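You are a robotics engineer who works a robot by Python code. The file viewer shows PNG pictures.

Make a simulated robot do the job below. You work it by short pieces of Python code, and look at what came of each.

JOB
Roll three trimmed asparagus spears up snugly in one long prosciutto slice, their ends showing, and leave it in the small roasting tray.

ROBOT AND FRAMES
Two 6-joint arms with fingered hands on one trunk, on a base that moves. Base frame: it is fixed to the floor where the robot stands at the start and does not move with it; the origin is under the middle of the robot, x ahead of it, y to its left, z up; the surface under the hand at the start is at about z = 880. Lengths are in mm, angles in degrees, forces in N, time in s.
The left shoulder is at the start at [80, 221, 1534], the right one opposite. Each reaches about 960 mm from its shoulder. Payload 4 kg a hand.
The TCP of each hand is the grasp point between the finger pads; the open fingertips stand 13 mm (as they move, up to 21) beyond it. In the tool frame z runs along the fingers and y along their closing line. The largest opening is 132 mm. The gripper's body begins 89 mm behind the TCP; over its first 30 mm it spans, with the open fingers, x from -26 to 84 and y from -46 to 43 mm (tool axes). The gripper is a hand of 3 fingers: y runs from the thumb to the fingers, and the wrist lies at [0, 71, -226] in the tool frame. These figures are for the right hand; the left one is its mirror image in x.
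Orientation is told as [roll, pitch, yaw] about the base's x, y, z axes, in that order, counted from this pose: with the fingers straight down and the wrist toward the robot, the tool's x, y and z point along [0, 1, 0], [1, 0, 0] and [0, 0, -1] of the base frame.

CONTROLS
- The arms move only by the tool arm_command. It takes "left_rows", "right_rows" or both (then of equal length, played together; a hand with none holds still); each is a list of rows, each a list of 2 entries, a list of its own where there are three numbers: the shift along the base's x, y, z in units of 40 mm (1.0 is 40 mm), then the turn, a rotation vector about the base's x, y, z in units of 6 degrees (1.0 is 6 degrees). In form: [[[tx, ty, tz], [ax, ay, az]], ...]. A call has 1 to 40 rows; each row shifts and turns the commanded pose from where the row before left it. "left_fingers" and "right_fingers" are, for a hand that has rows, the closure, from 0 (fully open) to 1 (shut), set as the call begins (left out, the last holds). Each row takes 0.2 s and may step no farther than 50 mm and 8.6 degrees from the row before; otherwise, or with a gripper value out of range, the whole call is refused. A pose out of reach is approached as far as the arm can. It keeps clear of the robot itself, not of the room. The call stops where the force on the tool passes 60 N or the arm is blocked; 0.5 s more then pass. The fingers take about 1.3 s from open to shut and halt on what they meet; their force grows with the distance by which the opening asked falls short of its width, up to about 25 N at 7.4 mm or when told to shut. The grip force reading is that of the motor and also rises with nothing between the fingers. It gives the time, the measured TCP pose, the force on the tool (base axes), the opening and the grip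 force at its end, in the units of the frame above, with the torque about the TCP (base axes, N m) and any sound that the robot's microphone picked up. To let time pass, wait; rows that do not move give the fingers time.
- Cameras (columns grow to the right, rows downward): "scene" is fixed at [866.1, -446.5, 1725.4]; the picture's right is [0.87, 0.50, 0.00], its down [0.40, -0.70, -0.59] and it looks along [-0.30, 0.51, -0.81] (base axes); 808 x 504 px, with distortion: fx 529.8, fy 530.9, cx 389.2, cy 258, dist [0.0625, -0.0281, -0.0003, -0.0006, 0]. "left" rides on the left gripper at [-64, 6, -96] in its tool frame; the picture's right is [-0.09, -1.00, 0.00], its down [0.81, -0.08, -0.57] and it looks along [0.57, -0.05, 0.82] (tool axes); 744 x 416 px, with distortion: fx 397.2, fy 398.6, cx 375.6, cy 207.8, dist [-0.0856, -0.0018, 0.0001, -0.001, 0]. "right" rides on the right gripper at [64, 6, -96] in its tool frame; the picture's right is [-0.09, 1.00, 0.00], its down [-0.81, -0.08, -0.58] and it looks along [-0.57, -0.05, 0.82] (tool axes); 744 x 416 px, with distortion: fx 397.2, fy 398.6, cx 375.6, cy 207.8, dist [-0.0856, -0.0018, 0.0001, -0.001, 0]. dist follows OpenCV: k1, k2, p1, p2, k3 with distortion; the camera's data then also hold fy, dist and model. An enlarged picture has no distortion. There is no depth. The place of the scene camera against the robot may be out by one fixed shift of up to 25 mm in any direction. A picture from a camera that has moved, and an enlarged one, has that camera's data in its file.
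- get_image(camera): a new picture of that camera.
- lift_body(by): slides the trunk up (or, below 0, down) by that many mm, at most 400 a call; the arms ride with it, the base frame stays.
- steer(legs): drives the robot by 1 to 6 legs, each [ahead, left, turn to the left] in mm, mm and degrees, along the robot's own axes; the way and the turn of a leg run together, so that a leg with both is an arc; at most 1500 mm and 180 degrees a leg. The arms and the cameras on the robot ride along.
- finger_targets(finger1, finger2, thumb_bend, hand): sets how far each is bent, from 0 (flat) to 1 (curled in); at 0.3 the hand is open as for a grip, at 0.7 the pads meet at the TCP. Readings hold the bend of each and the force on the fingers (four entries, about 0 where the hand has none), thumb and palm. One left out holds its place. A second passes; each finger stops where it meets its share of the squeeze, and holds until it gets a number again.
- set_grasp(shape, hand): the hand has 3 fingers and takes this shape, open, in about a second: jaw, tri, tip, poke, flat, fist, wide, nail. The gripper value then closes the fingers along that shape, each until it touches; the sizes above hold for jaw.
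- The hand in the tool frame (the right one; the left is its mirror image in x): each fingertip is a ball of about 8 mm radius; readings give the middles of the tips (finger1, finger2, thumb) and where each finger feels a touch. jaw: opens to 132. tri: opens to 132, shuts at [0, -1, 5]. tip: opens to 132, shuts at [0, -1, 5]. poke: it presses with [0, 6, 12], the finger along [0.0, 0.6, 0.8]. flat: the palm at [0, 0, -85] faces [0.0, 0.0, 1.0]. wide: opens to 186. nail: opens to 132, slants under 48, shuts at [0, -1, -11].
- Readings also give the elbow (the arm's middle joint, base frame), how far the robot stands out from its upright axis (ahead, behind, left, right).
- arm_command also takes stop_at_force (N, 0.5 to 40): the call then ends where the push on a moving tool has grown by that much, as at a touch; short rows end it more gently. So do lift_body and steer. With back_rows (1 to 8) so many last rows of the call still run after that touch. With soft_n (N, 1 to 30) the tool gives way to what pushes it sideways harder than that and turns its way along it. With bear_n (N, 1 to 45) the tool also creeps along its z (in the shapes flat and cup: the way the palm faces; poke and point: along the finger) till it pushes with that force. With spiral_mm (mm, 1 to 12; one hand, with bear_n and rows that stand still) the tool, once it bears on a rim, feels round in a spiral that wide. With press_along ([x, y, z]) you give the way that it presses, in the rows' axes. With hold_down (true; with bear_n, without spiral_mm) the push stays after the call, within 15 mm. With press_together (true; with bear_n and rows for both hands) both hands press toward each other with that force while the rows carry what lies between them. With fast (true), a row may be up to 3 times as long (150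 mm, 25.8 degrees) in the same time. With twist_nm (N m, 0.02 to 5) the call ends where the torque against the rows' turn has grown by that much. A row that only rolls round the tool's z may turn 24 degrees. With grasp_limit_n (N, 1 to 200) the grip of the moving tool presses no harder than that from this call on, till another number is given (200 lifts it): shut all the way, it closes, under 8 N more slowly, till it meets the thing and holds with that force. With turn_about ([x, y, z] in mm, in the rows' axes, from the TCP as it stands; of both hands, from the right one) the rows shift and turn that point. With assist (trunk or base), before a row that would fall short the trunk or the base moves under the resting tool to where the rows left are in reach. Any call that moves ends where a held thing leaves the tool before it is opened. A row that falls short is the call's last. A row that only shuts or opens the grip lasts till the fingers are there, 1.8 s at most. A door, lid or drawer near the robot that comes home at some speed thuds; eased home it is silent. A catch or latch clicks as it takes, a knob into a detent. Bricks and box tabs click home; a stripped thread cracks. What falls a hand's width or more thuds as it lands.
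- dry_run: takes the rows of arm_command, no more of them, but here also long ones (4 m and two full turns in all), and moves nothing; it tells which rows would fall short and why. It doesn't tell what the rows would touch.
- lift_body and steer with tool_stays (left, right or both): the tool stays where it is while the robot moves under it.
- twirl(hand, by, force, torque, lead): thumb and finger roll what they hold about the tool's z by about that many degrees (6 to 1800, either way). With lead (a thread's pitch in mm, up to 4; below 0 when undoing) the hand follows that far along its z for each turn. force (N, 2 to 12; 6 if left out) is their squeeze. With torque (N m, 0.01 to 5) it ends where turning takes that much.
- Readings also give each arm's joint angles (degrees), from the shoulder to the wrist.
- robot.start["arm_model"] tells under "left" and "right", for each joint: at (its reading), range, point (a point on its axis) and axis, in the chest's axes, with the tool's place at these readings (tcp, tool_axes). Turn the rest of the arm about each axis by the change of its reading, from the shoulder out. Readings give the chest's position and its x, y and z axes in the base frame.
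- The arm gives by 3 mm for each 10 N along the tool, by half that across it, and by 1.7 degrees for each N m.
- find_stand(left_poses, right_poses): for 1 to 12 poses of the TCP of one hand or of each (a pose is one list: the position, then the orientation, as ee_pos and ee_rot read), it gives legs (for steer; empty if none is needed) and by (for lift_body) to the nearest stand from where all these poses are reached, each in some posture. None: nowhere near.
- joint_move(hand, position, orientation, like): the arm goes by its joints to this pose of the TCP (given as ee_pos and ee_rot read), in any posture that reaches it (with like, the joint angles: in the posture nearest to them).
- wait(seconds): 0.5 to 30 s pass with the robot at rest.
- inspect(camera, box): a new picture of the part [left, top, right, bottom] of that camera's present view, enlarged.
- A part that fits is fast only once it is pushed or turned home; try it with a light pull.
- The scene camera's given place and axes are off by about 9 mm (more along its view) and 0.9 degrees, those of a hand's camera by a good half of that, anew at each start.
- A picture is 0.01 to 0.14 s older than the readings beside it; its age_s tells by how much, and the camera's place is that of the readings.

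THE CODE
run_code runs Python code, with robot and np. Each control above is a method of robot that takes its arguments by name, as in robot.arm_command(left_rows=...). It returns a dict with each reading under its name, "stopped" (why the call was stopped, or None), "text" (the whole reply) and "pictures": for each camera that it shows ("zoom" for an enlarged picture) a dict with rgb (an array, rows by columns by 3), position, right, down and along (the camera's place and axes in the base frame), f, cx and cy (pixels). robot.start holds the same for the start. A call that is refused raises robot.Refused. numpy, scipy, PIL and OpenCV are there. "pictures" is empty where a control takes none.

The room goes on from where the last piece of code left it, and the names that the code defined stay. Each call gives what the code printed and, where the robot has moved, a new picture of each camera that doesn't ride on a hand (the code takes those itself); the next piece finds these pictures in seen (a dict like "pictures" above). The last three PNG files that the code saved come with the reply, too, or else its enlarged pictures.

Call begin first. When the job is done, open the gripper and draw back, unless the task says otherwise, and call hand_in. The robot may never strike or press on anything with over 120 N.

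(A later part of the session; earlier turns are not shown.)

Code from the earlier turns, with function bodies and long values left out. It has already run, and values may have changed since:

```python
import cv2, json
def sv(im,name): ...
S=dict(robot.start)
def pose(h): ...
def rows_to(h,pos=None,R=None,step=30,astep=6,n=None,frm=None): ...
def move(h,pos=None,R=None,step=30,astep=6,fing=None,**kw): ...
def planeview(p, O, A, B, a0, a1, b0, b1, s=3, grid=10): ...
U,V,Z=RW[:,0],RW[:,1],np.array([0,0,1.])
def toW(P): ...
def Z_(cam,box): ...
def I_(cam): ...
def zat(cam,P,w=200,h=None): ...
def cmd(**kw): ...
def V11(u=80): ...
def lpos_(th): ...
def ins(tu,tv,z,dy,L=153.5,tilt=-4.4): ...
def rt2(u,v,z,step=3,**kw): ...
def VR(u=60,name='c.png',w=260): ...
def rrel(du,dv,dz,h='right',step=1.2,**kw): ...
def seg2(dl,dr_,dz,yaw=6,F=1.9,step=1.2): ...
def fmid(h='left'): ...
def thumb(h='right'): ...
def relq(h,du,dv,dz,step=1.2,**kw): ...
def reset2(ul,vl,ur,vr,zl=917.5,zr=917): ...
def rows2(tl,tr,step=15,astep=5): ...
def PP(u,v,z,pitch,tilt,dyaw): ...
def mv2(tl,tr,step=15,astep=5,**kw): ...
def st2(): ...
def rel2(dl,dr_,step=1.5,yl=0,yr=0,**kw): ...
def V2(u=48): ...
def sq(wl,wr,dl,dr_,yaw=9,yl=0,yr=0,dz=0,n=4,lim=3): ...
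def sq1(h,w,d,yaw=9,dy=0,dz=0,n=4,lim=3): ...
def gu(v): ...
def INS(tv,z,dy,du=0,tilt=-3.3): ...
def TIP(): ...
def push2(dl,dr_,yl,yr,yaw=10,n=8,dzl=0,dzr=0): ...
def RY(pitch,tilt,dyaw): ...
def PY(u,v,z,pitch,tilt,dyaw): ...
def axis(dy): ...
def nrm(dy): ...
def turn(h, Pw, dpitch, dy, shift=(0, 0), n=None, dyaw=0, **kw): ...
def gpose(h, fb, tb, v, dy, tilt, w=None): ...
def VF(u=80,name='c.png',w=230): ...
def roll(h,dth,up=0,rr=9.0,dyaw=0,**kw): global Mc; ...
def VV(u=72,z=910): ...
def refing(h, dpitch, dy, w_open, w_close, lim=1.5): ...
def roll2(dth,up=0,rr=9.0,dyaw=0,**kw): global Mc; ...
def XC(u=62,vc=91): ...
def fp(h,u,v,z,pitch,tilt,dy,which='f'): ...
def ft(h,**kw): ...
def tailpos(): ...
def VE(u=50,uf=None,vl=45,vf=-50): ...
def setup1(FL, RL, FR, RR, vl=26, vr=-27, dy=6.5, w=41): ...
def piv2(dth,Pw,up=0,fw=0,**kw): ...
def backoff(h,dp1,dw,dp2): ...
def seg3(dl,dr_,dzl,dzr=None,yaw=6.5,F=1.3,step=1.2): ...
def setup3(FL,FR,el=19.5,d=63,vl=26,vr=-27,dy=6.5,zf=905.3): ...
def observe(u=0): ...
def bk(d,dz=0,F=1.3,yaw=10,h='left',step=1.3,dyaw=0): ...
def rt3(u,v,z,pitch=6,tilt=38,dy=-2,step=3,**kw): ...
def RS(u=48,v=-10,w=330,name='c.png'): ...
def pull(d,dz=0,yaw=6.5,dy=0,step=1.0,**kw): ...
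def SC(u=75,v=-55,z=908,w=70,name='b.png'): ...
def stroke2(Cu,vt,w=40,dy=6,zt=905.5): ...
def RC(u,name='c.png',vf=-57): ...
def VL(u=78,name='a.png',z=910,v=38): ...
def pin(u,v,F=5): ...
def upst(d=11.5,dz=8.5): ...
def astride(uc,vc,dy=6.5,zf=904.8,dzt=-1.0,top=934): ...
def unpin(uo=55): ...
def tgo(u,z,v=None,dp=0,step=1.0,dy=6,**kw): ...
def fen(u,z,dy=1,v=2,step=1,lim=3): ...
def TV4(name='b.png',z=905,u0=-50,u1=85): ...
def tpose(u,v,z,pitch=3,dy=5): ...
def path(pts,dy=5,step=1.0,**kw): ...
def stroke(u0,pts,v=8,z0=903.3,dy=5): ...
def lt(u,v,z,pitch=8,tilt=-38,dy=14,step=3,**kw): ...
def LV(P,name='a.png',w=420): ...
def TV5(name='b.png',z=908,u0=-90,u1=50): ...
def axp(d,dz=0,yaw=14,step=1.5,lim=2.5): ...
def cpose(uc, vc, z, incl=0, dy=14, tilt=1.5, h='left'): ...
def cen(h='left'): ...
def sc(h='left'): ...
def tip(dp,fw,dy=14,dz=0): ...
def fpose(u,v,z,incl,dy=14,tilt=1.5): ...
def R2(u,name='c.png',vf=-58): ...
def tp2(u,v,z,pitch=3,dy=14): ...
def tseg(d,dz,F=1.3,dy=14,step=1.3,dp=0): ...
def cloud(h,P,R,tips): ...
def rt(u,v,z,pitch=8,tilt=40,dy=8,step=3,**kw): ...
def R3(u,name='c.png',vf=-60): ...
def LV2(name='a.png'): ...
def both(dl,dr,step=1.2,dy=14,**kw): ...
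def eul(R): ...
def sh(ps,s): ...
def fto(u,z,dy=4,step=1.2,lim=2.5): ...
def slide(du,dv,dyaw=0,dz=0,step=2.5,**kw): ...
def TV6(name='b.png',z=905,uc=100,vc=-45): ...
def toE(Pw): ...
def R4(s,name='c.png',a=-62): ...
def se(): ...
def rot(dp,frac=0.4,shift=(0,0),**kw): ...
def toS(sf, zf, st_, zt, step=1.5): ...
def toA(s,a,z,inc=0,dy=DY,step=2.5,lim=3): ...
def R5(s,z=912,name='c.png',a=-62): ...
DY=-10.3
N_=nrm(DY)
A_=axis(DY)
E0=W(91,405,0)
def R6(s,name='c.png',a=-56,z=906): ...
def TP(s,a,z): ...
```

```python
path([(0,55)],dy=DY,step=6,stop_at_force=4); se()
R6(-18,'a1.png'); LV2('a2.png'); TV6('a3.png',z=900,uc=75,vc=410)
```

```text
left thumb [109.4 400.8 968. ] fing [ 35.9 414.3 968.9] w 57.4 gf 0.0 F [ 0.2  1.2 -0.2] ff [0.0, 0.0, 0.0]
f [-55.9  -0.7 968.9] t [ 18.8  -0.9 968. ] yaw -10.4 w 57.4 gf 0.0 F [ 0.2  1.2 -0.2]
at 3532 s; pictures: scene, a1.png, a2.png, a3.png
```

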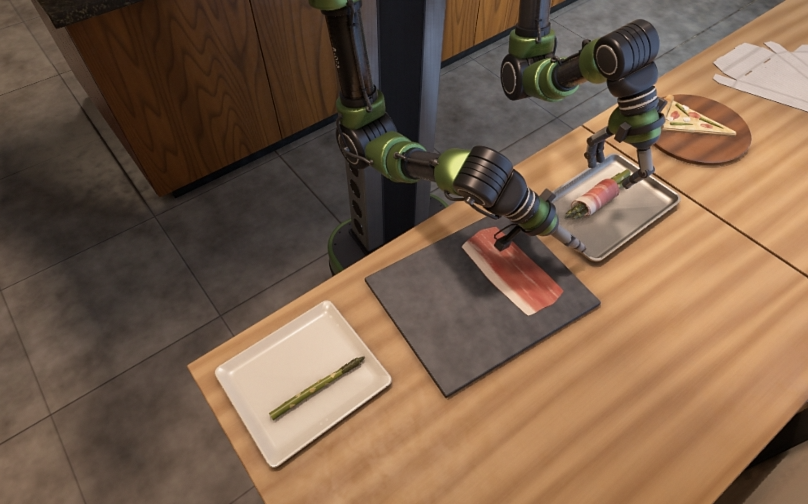

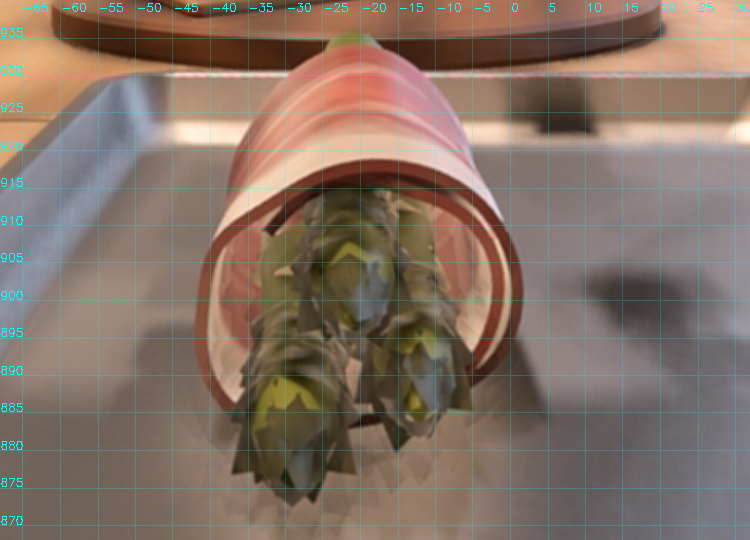

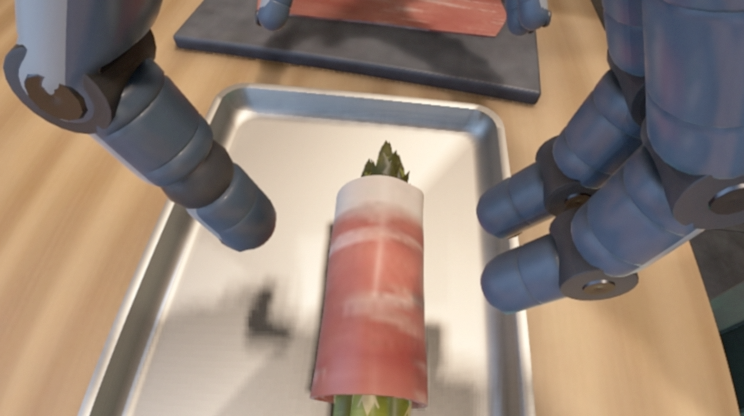

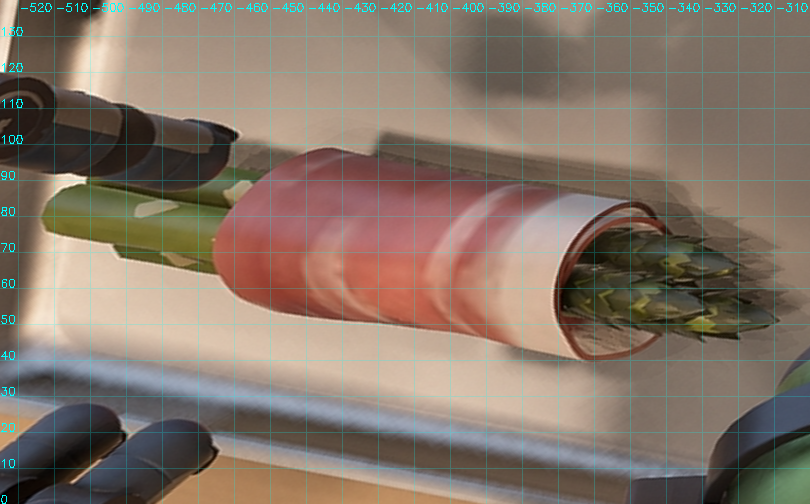

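```python
for h in ('left','right'):
    P,R=pose(h); print(h, toE(toW(P)).round(1), (R.T@np.c_[N_,A_,Z]).round(2).tolist())
R=RY(0,-35,DY); print((R.T@np.c_[N_,A_,Z]).round(2))
R=RY(0,35,DY); print((R.T@np.c_[N_,A_,Z]).round(2))
ps=Z_('scene',[540,60,808,280]); sv(ps['rgb'],'a1.png')
```

```text
left [-18.7  -0.5 973.1] [[0.0, -1.0, -0.03], [-1.0, -0.0, 0.03], [-0.03, 0.03, -1.0]]
right [ -18.7 -166.1  938.7] [[-0.0, -0.75, -0.66], [-1.0, -0.05, 0.06], [-0.08, 0.66, -0.75]]
[[-0.  -0.8  0.6]
 [-1.   0.  -0. ]
 [-0.  -0.6 -0.8]]
[[-0.  -0.8 -0.6]
 [-1.   0.   0. ]
 [ 0.   0.6 -0.8]]
at 3532 s; pictures: a1.png
```

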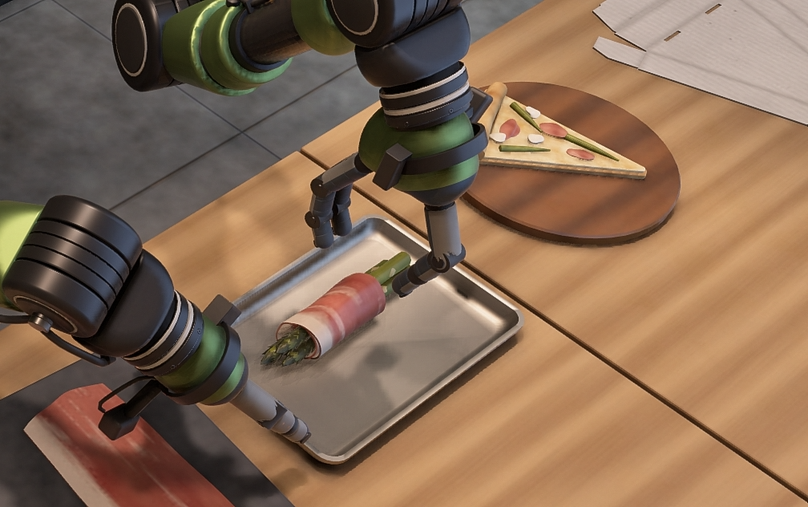

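```python
Pt=E0+N_*(-18)+A_*135+Z*0; Pt=np.array([Pt[0],Pt[1],965.]); Rt=RY(0,-33,DY)
rows=rows_to('left',Pt,Rt,15,3)
print(len(rows)); d=robot.dry_run(left_rows=rows); print(d['text'][:400])
```

```text
12
left hand would fall short: row 9, 10, 11, 12 (row 9: joint 6 at its end (1 is at the shoulder); short by 8.0 mm and 2.0 degrees; another posture of the arm reaches the last pose; with assist the robot looks for a place from which the rows are in reach)
left fingertips at the last pose, as now bent (base frame): [[881.0, 546.0, 951.0], [873.0, 528.0, 964.0], [947.0, 509.0, 959.0]]
at 3532 s; pictures: scene
```

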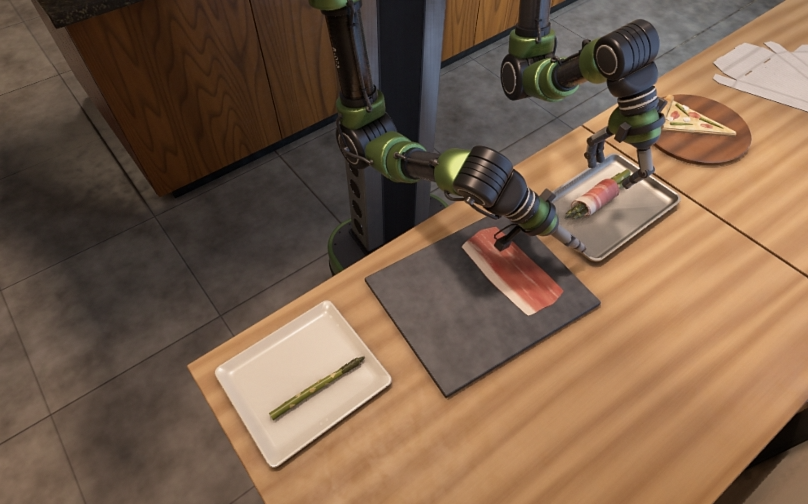

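```python
for (a,z,pitch,tilt) in [(135,955,0,-20),(150,950,0,-15),(135,960,-15,-30),(135,960,15,-30),(150,950,-10,-22),(150,950,10,-22)]:
    Pt=E0+N_*(-18)+A_*a; Pt=np.array([Pt[0],Pt[1],float(z)]); Rt=RY(pitch,tilt,DY)
    rows=rows_to('left',Pt,Rt,15,3)
    d=robot.dry_run(left_rows=rows); print((a,z,pitch,tilt),len(rows),d['text'][:140].replace('\n',' | '))
```

```text
(135, 955, 0, -20) 10 left hand would fall short: row 7, 8, 9, 10 (row 7: joint 6 at its end (1 is at the shoulder); short by 16.0 mm and 2.0 degrees; another pos
(150, 950, 0, -15) 11 left hand would fall short: row 6, 7, 8, 9, 10, 11 (row 6: joint 6 at its end (1 is at the shoulder); short by 9.0 mm and 1.0 degrees; anoth
(135, 960, -15, -30) 12 left hand would fall short: row 6, 7, 8, 9, 10, 11, 12 (row 6: joint 6 at its end (1 is at the shoulder); short by 5.0 mm and 1.0 degrees; a
(135, 960, 15, -30) 12 every row is in reach | left fingertips at the last pose, as now bent (base frame): [[880.0, 548.0, 957.0], [875.0, 527.0, 968.0], [945.0, 510
(150, 950, -10, -22) 11 left hand would fall short: row 6, 7, 8, 9, 10, 11 (row 6: joint 6 at its end (1 is at the shoulder); short by 15.0 mm and 2.0 degrees; anot
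(150, 950, 10, -22) 11 left hand would fall short: row 8, 9, 10, 11 (row 8: joint 6 at its end (1 is at the shoulder); short by 16.0 mm and 2.0 degrees; another po
at 3532 s; pictures: scene
```

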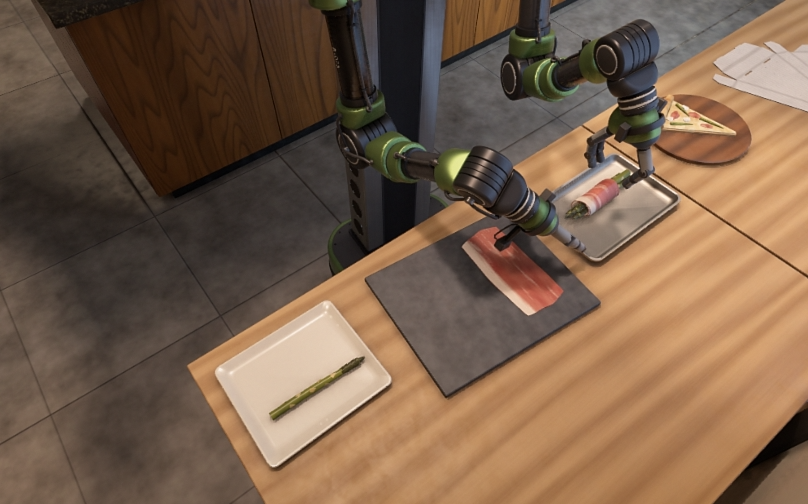

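```python
Pt=E0+N_*(-18)+A_*135; Pt=np.array([Pt[0],Pt[1],960.]); Rt=RY(15,-30,DY)
r=move('left',Pt,Rt,step=15,astep=3,stop_at_force=4); print(r.get('stopped')); se()
def L6(name,a=42,s=-19,z=903):
    O=E0+A_*a; O=np.array([O[0],O[1],E0[2]]); pr=zat('left',O+N_*s+Z*z,220); sv(planeview(pr,O,N_,Z,s-50,s+50,z-38,z+34,s=7.5,grid=5),name)
L6('a1.png'); LV2('a2.png')
```

```text
None
f [-56.3 133.2 962.3] t [ 16.3 134.  944.9] yaw -9.6 w 57.4 gf 0.1 F [-0.4  0.4  0.2]
at 3539 s; pictures: scene, a1.png, a2.png
```

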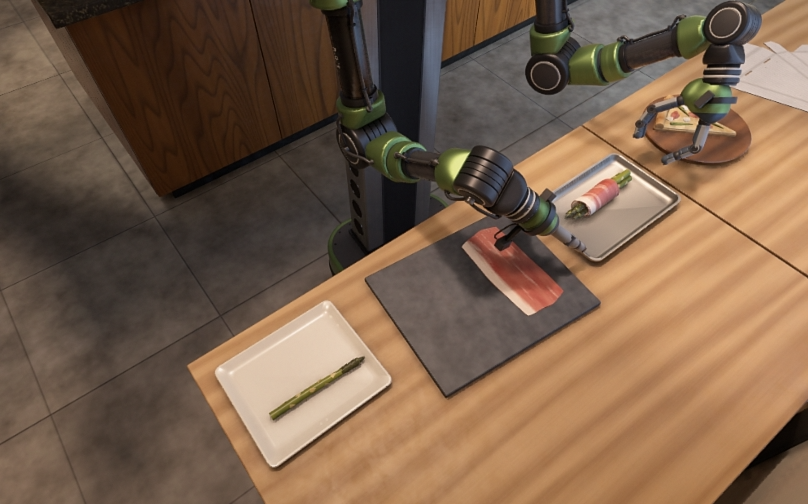

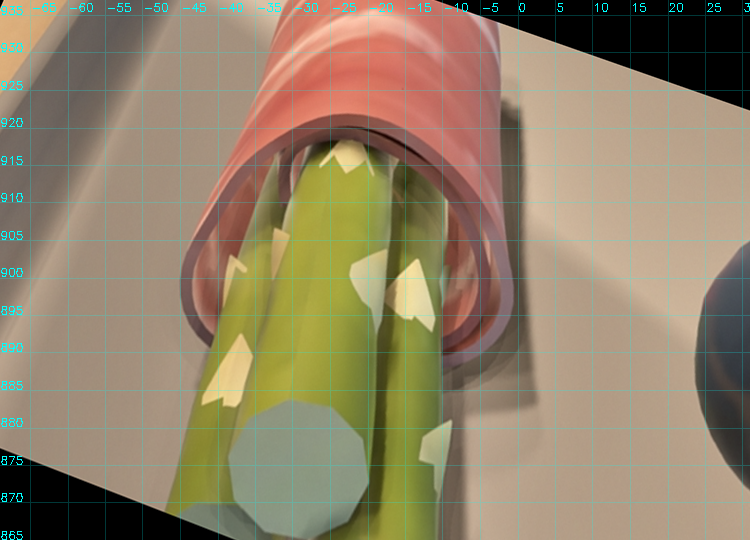

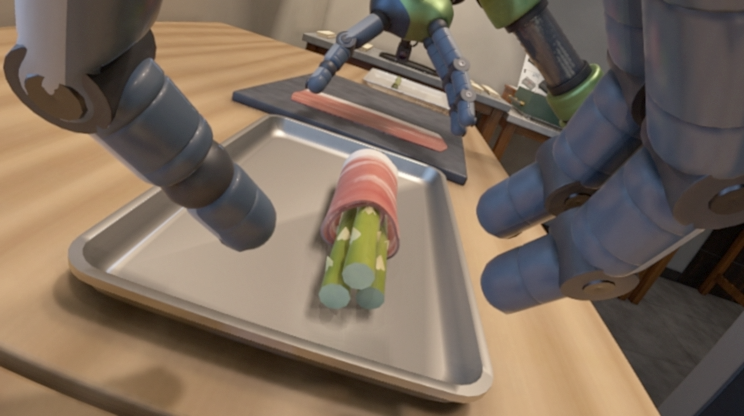

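```python
from PIL import Image as _I
R6(-18,'b1.png'); L6('b2.png')
robot.wait(seconds=25)
R6(-18,'a1.png'); L6('a2.png')
for x,y in (('b1.png','a1.png'),('b2.png','a2.png')):
    A1=np.array(_I.open(x).convert('L')).astype(np.float32); A2=np.array(_I.open(y).convert('L')).astype(np.float32)
    D=np.abs(cv2.GaussianBlur(A1,(0,0),2)-cv2.GaussianBlur(A2,(0,0),2)); print(x,D.mean().round(2),D.max().round(1))
TV6('a3.png',z=900,uc=75,vc=410)
```

```text
b1.png 1.87 18.6
b2.png 8.77 129.5
at 3564 s; pictures: scene, a1.png, a2.png, a3.png
```

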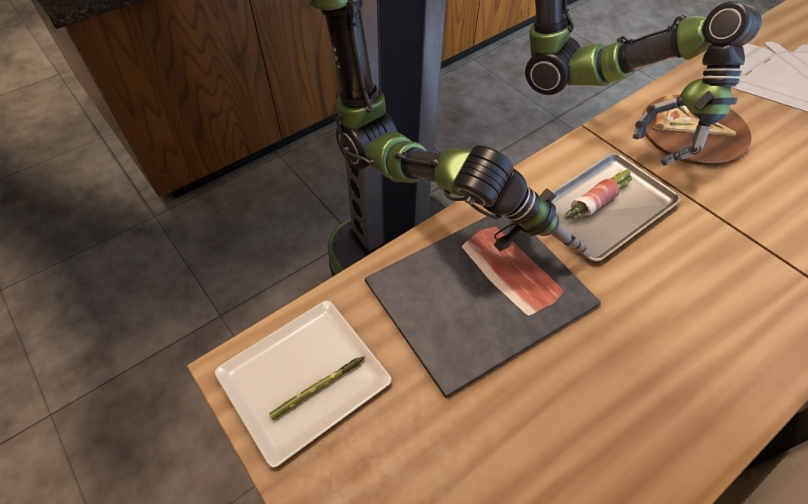

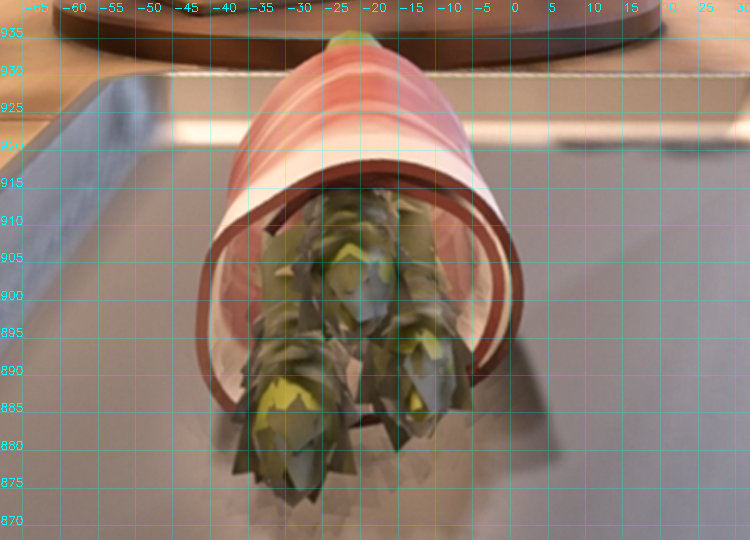

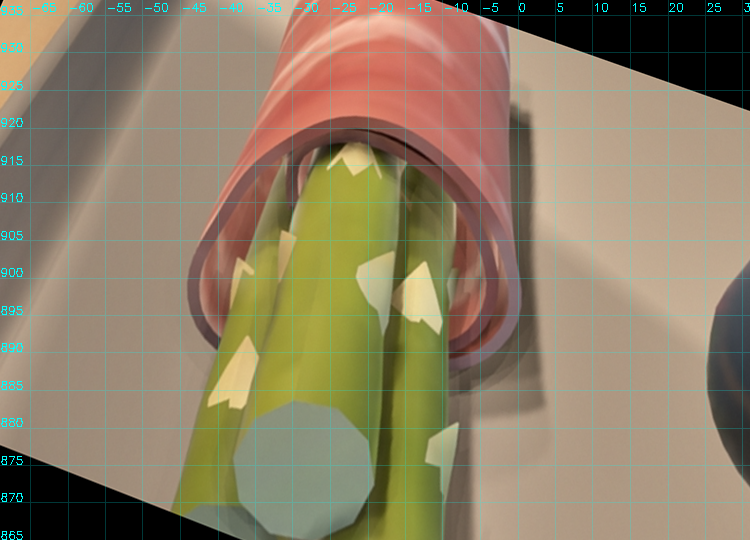

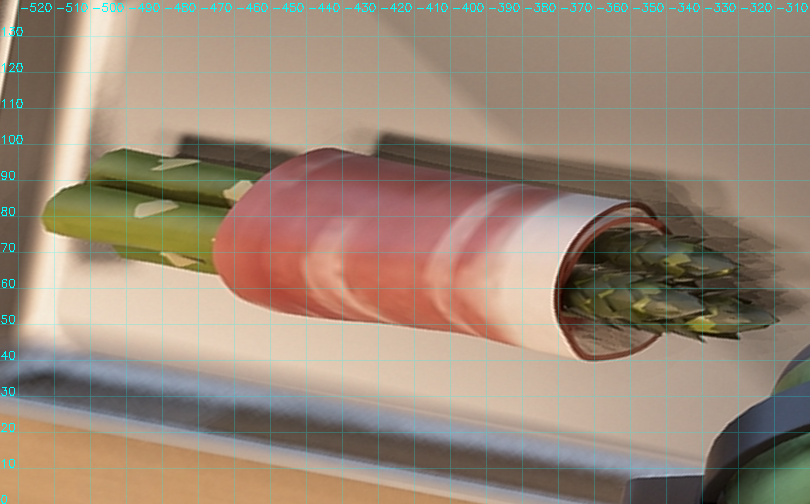

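```python
PL,RL=pose('left'); PR,RR=pose('right')
rowsL=[[[0,0,0.5],[0,0,0]]]*7
d=robot.dry_run(left_rows=rowsL,right_rows=rowsL); print(d['text'][:300])
r=robot.lift_body(by=140); print(r.get('stopped')); S.update({k:v for k,v in r.items() if k!='pictures'})
st2()
```

```text
left hand would fall short: row 4, 5, 6, 7 (row 4: joint 5 at its end (1 is at the shoulder); short by 8.0 mm and 0.0 degrees; the last pose is in reach with the trunk moved by 100.0 mm; with assist the robot looks for a place from which the rows are in reach)
left fingertips at the last pose, as no
None
left f [61.4, 554.9, 1096.1] [61.0, 534.2, 1108.5] t [132.9, 532.4, 1084.9] w 57.4 F [-0.1  0.2  0.2] ff [0.0, 0.1, 0.0]
right f [-30.9, 249.4, 1072.8] [-27.9, 266.6, 1088.2] t [117.1, 238.4, 1072.2] w 131.8 F [-0.2 -1.2 -0.1] ff [0.1, 0.0, 0.0]
at 3566 s; pictures: scene
```

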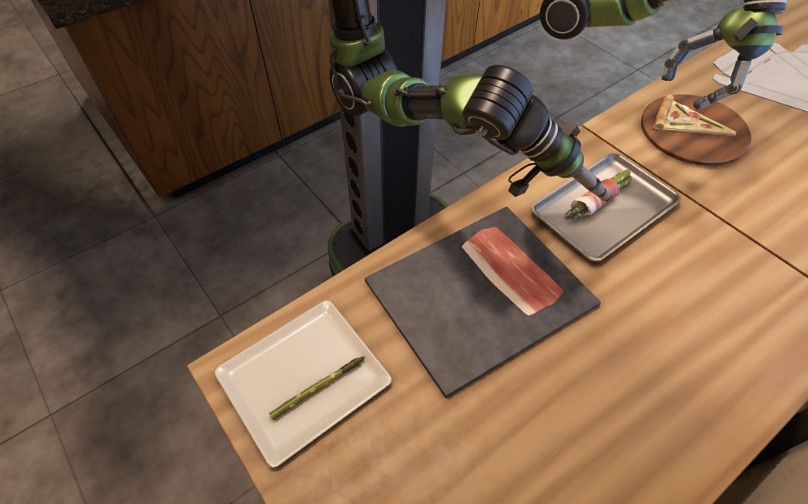

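```python
rl=[[list(-U*20/40),[0,0,0]]]*7
rr=[[list((-U*20-V*8)/40),[0,0,0]]]*7
d=robot.dry_run(left_rows=rl,right_rows=rr); print(d['text'][:300])
if 'fall short' not in d['text']:
    r=cmd(left_rows=rl,right_rows=rr,left_fingers=0,right_fingers=0); print(r.get('stopped'))
st2()
p0=robot.start['pictures']['scene']['rgb']; p1=I_('scene')['rgb']
sv(p0,'a1.png'); sv((p0.astype(float)*0.5+p1.astype(float)*0.5).astype(np.uint8),'a2.png')
ps=Z_('scene',[520,140,690,270]); sv(ps['rgb'],'a3.png')
```

```text
every row is in reach
left fingertips at the last pose, as now bent (base frame): [[743.0, 577.0, 1097.0], [738.0, 557.0, 1109.0], [808.0, 540.0, 1085.0]]
right fingertips at the last pose, as now bent (base frame): [[578.0, 241.0, 1073.0], [585.0, 257.0, 1089.0], [721.0, 199.0, 1072.0]]
None
left f [-115.3, 560.8, 1105.3] [-116.1, 539.8, 1116.5] t [27.2, 524.9, 1074.9] w 132.1 F [-0.2 -0.6  0.3] ff [0.0, 0.0, 0.0]
right f [-172.3, 192.3, 1074.3] [-169.2, 209.6, 1089.6] t [-24.4, 181.3, 1072.9] w 131.8 F [ 0.  -0.1 -0.7] ff [0.0, 0.0, 0.1]
at 3568 s; pictures: scene, a1.png, a2.png, a3.png
```

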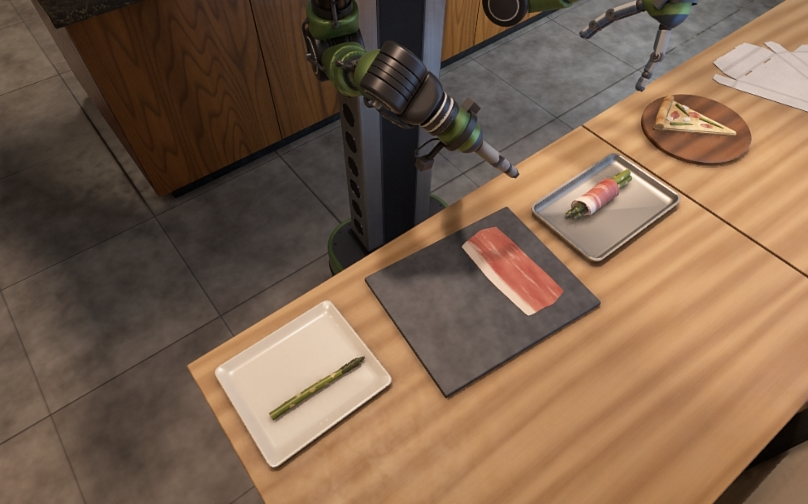

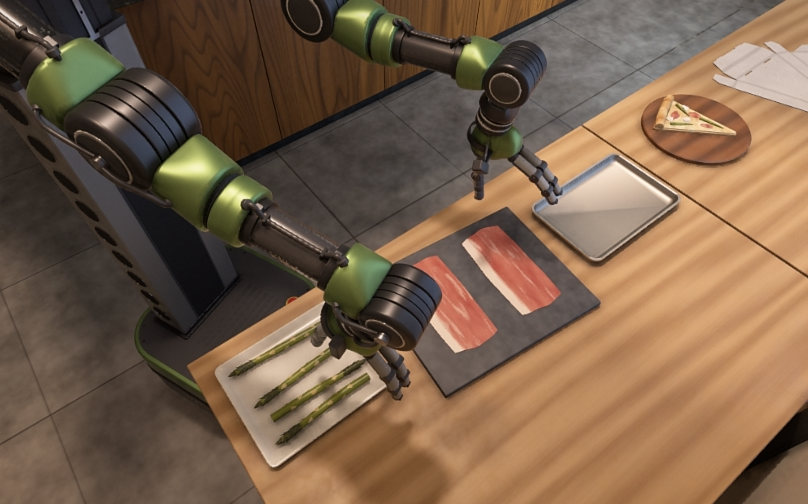

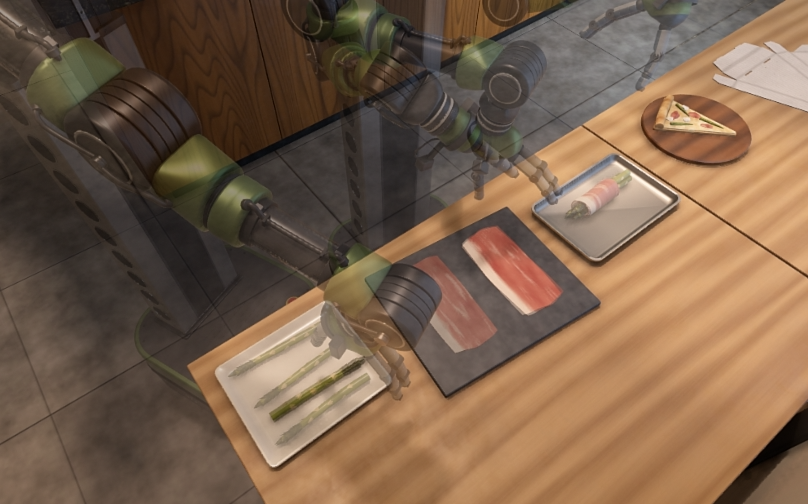

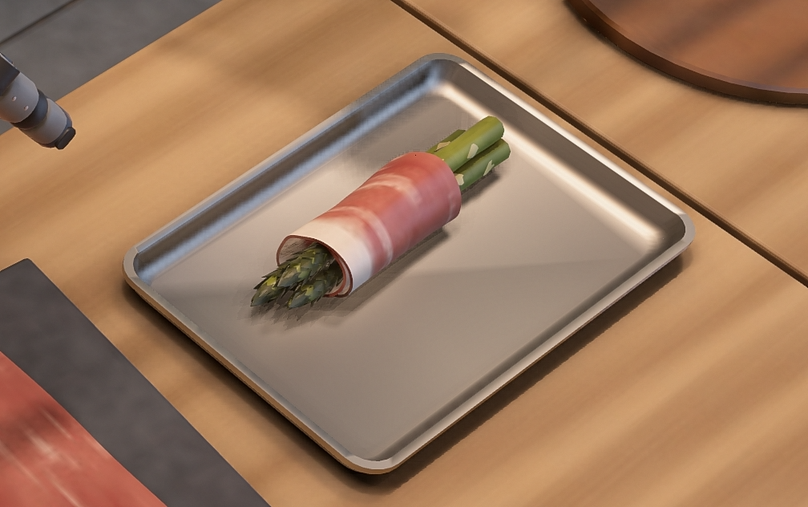

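Request:
hand_in()

```text
Handed in.
```

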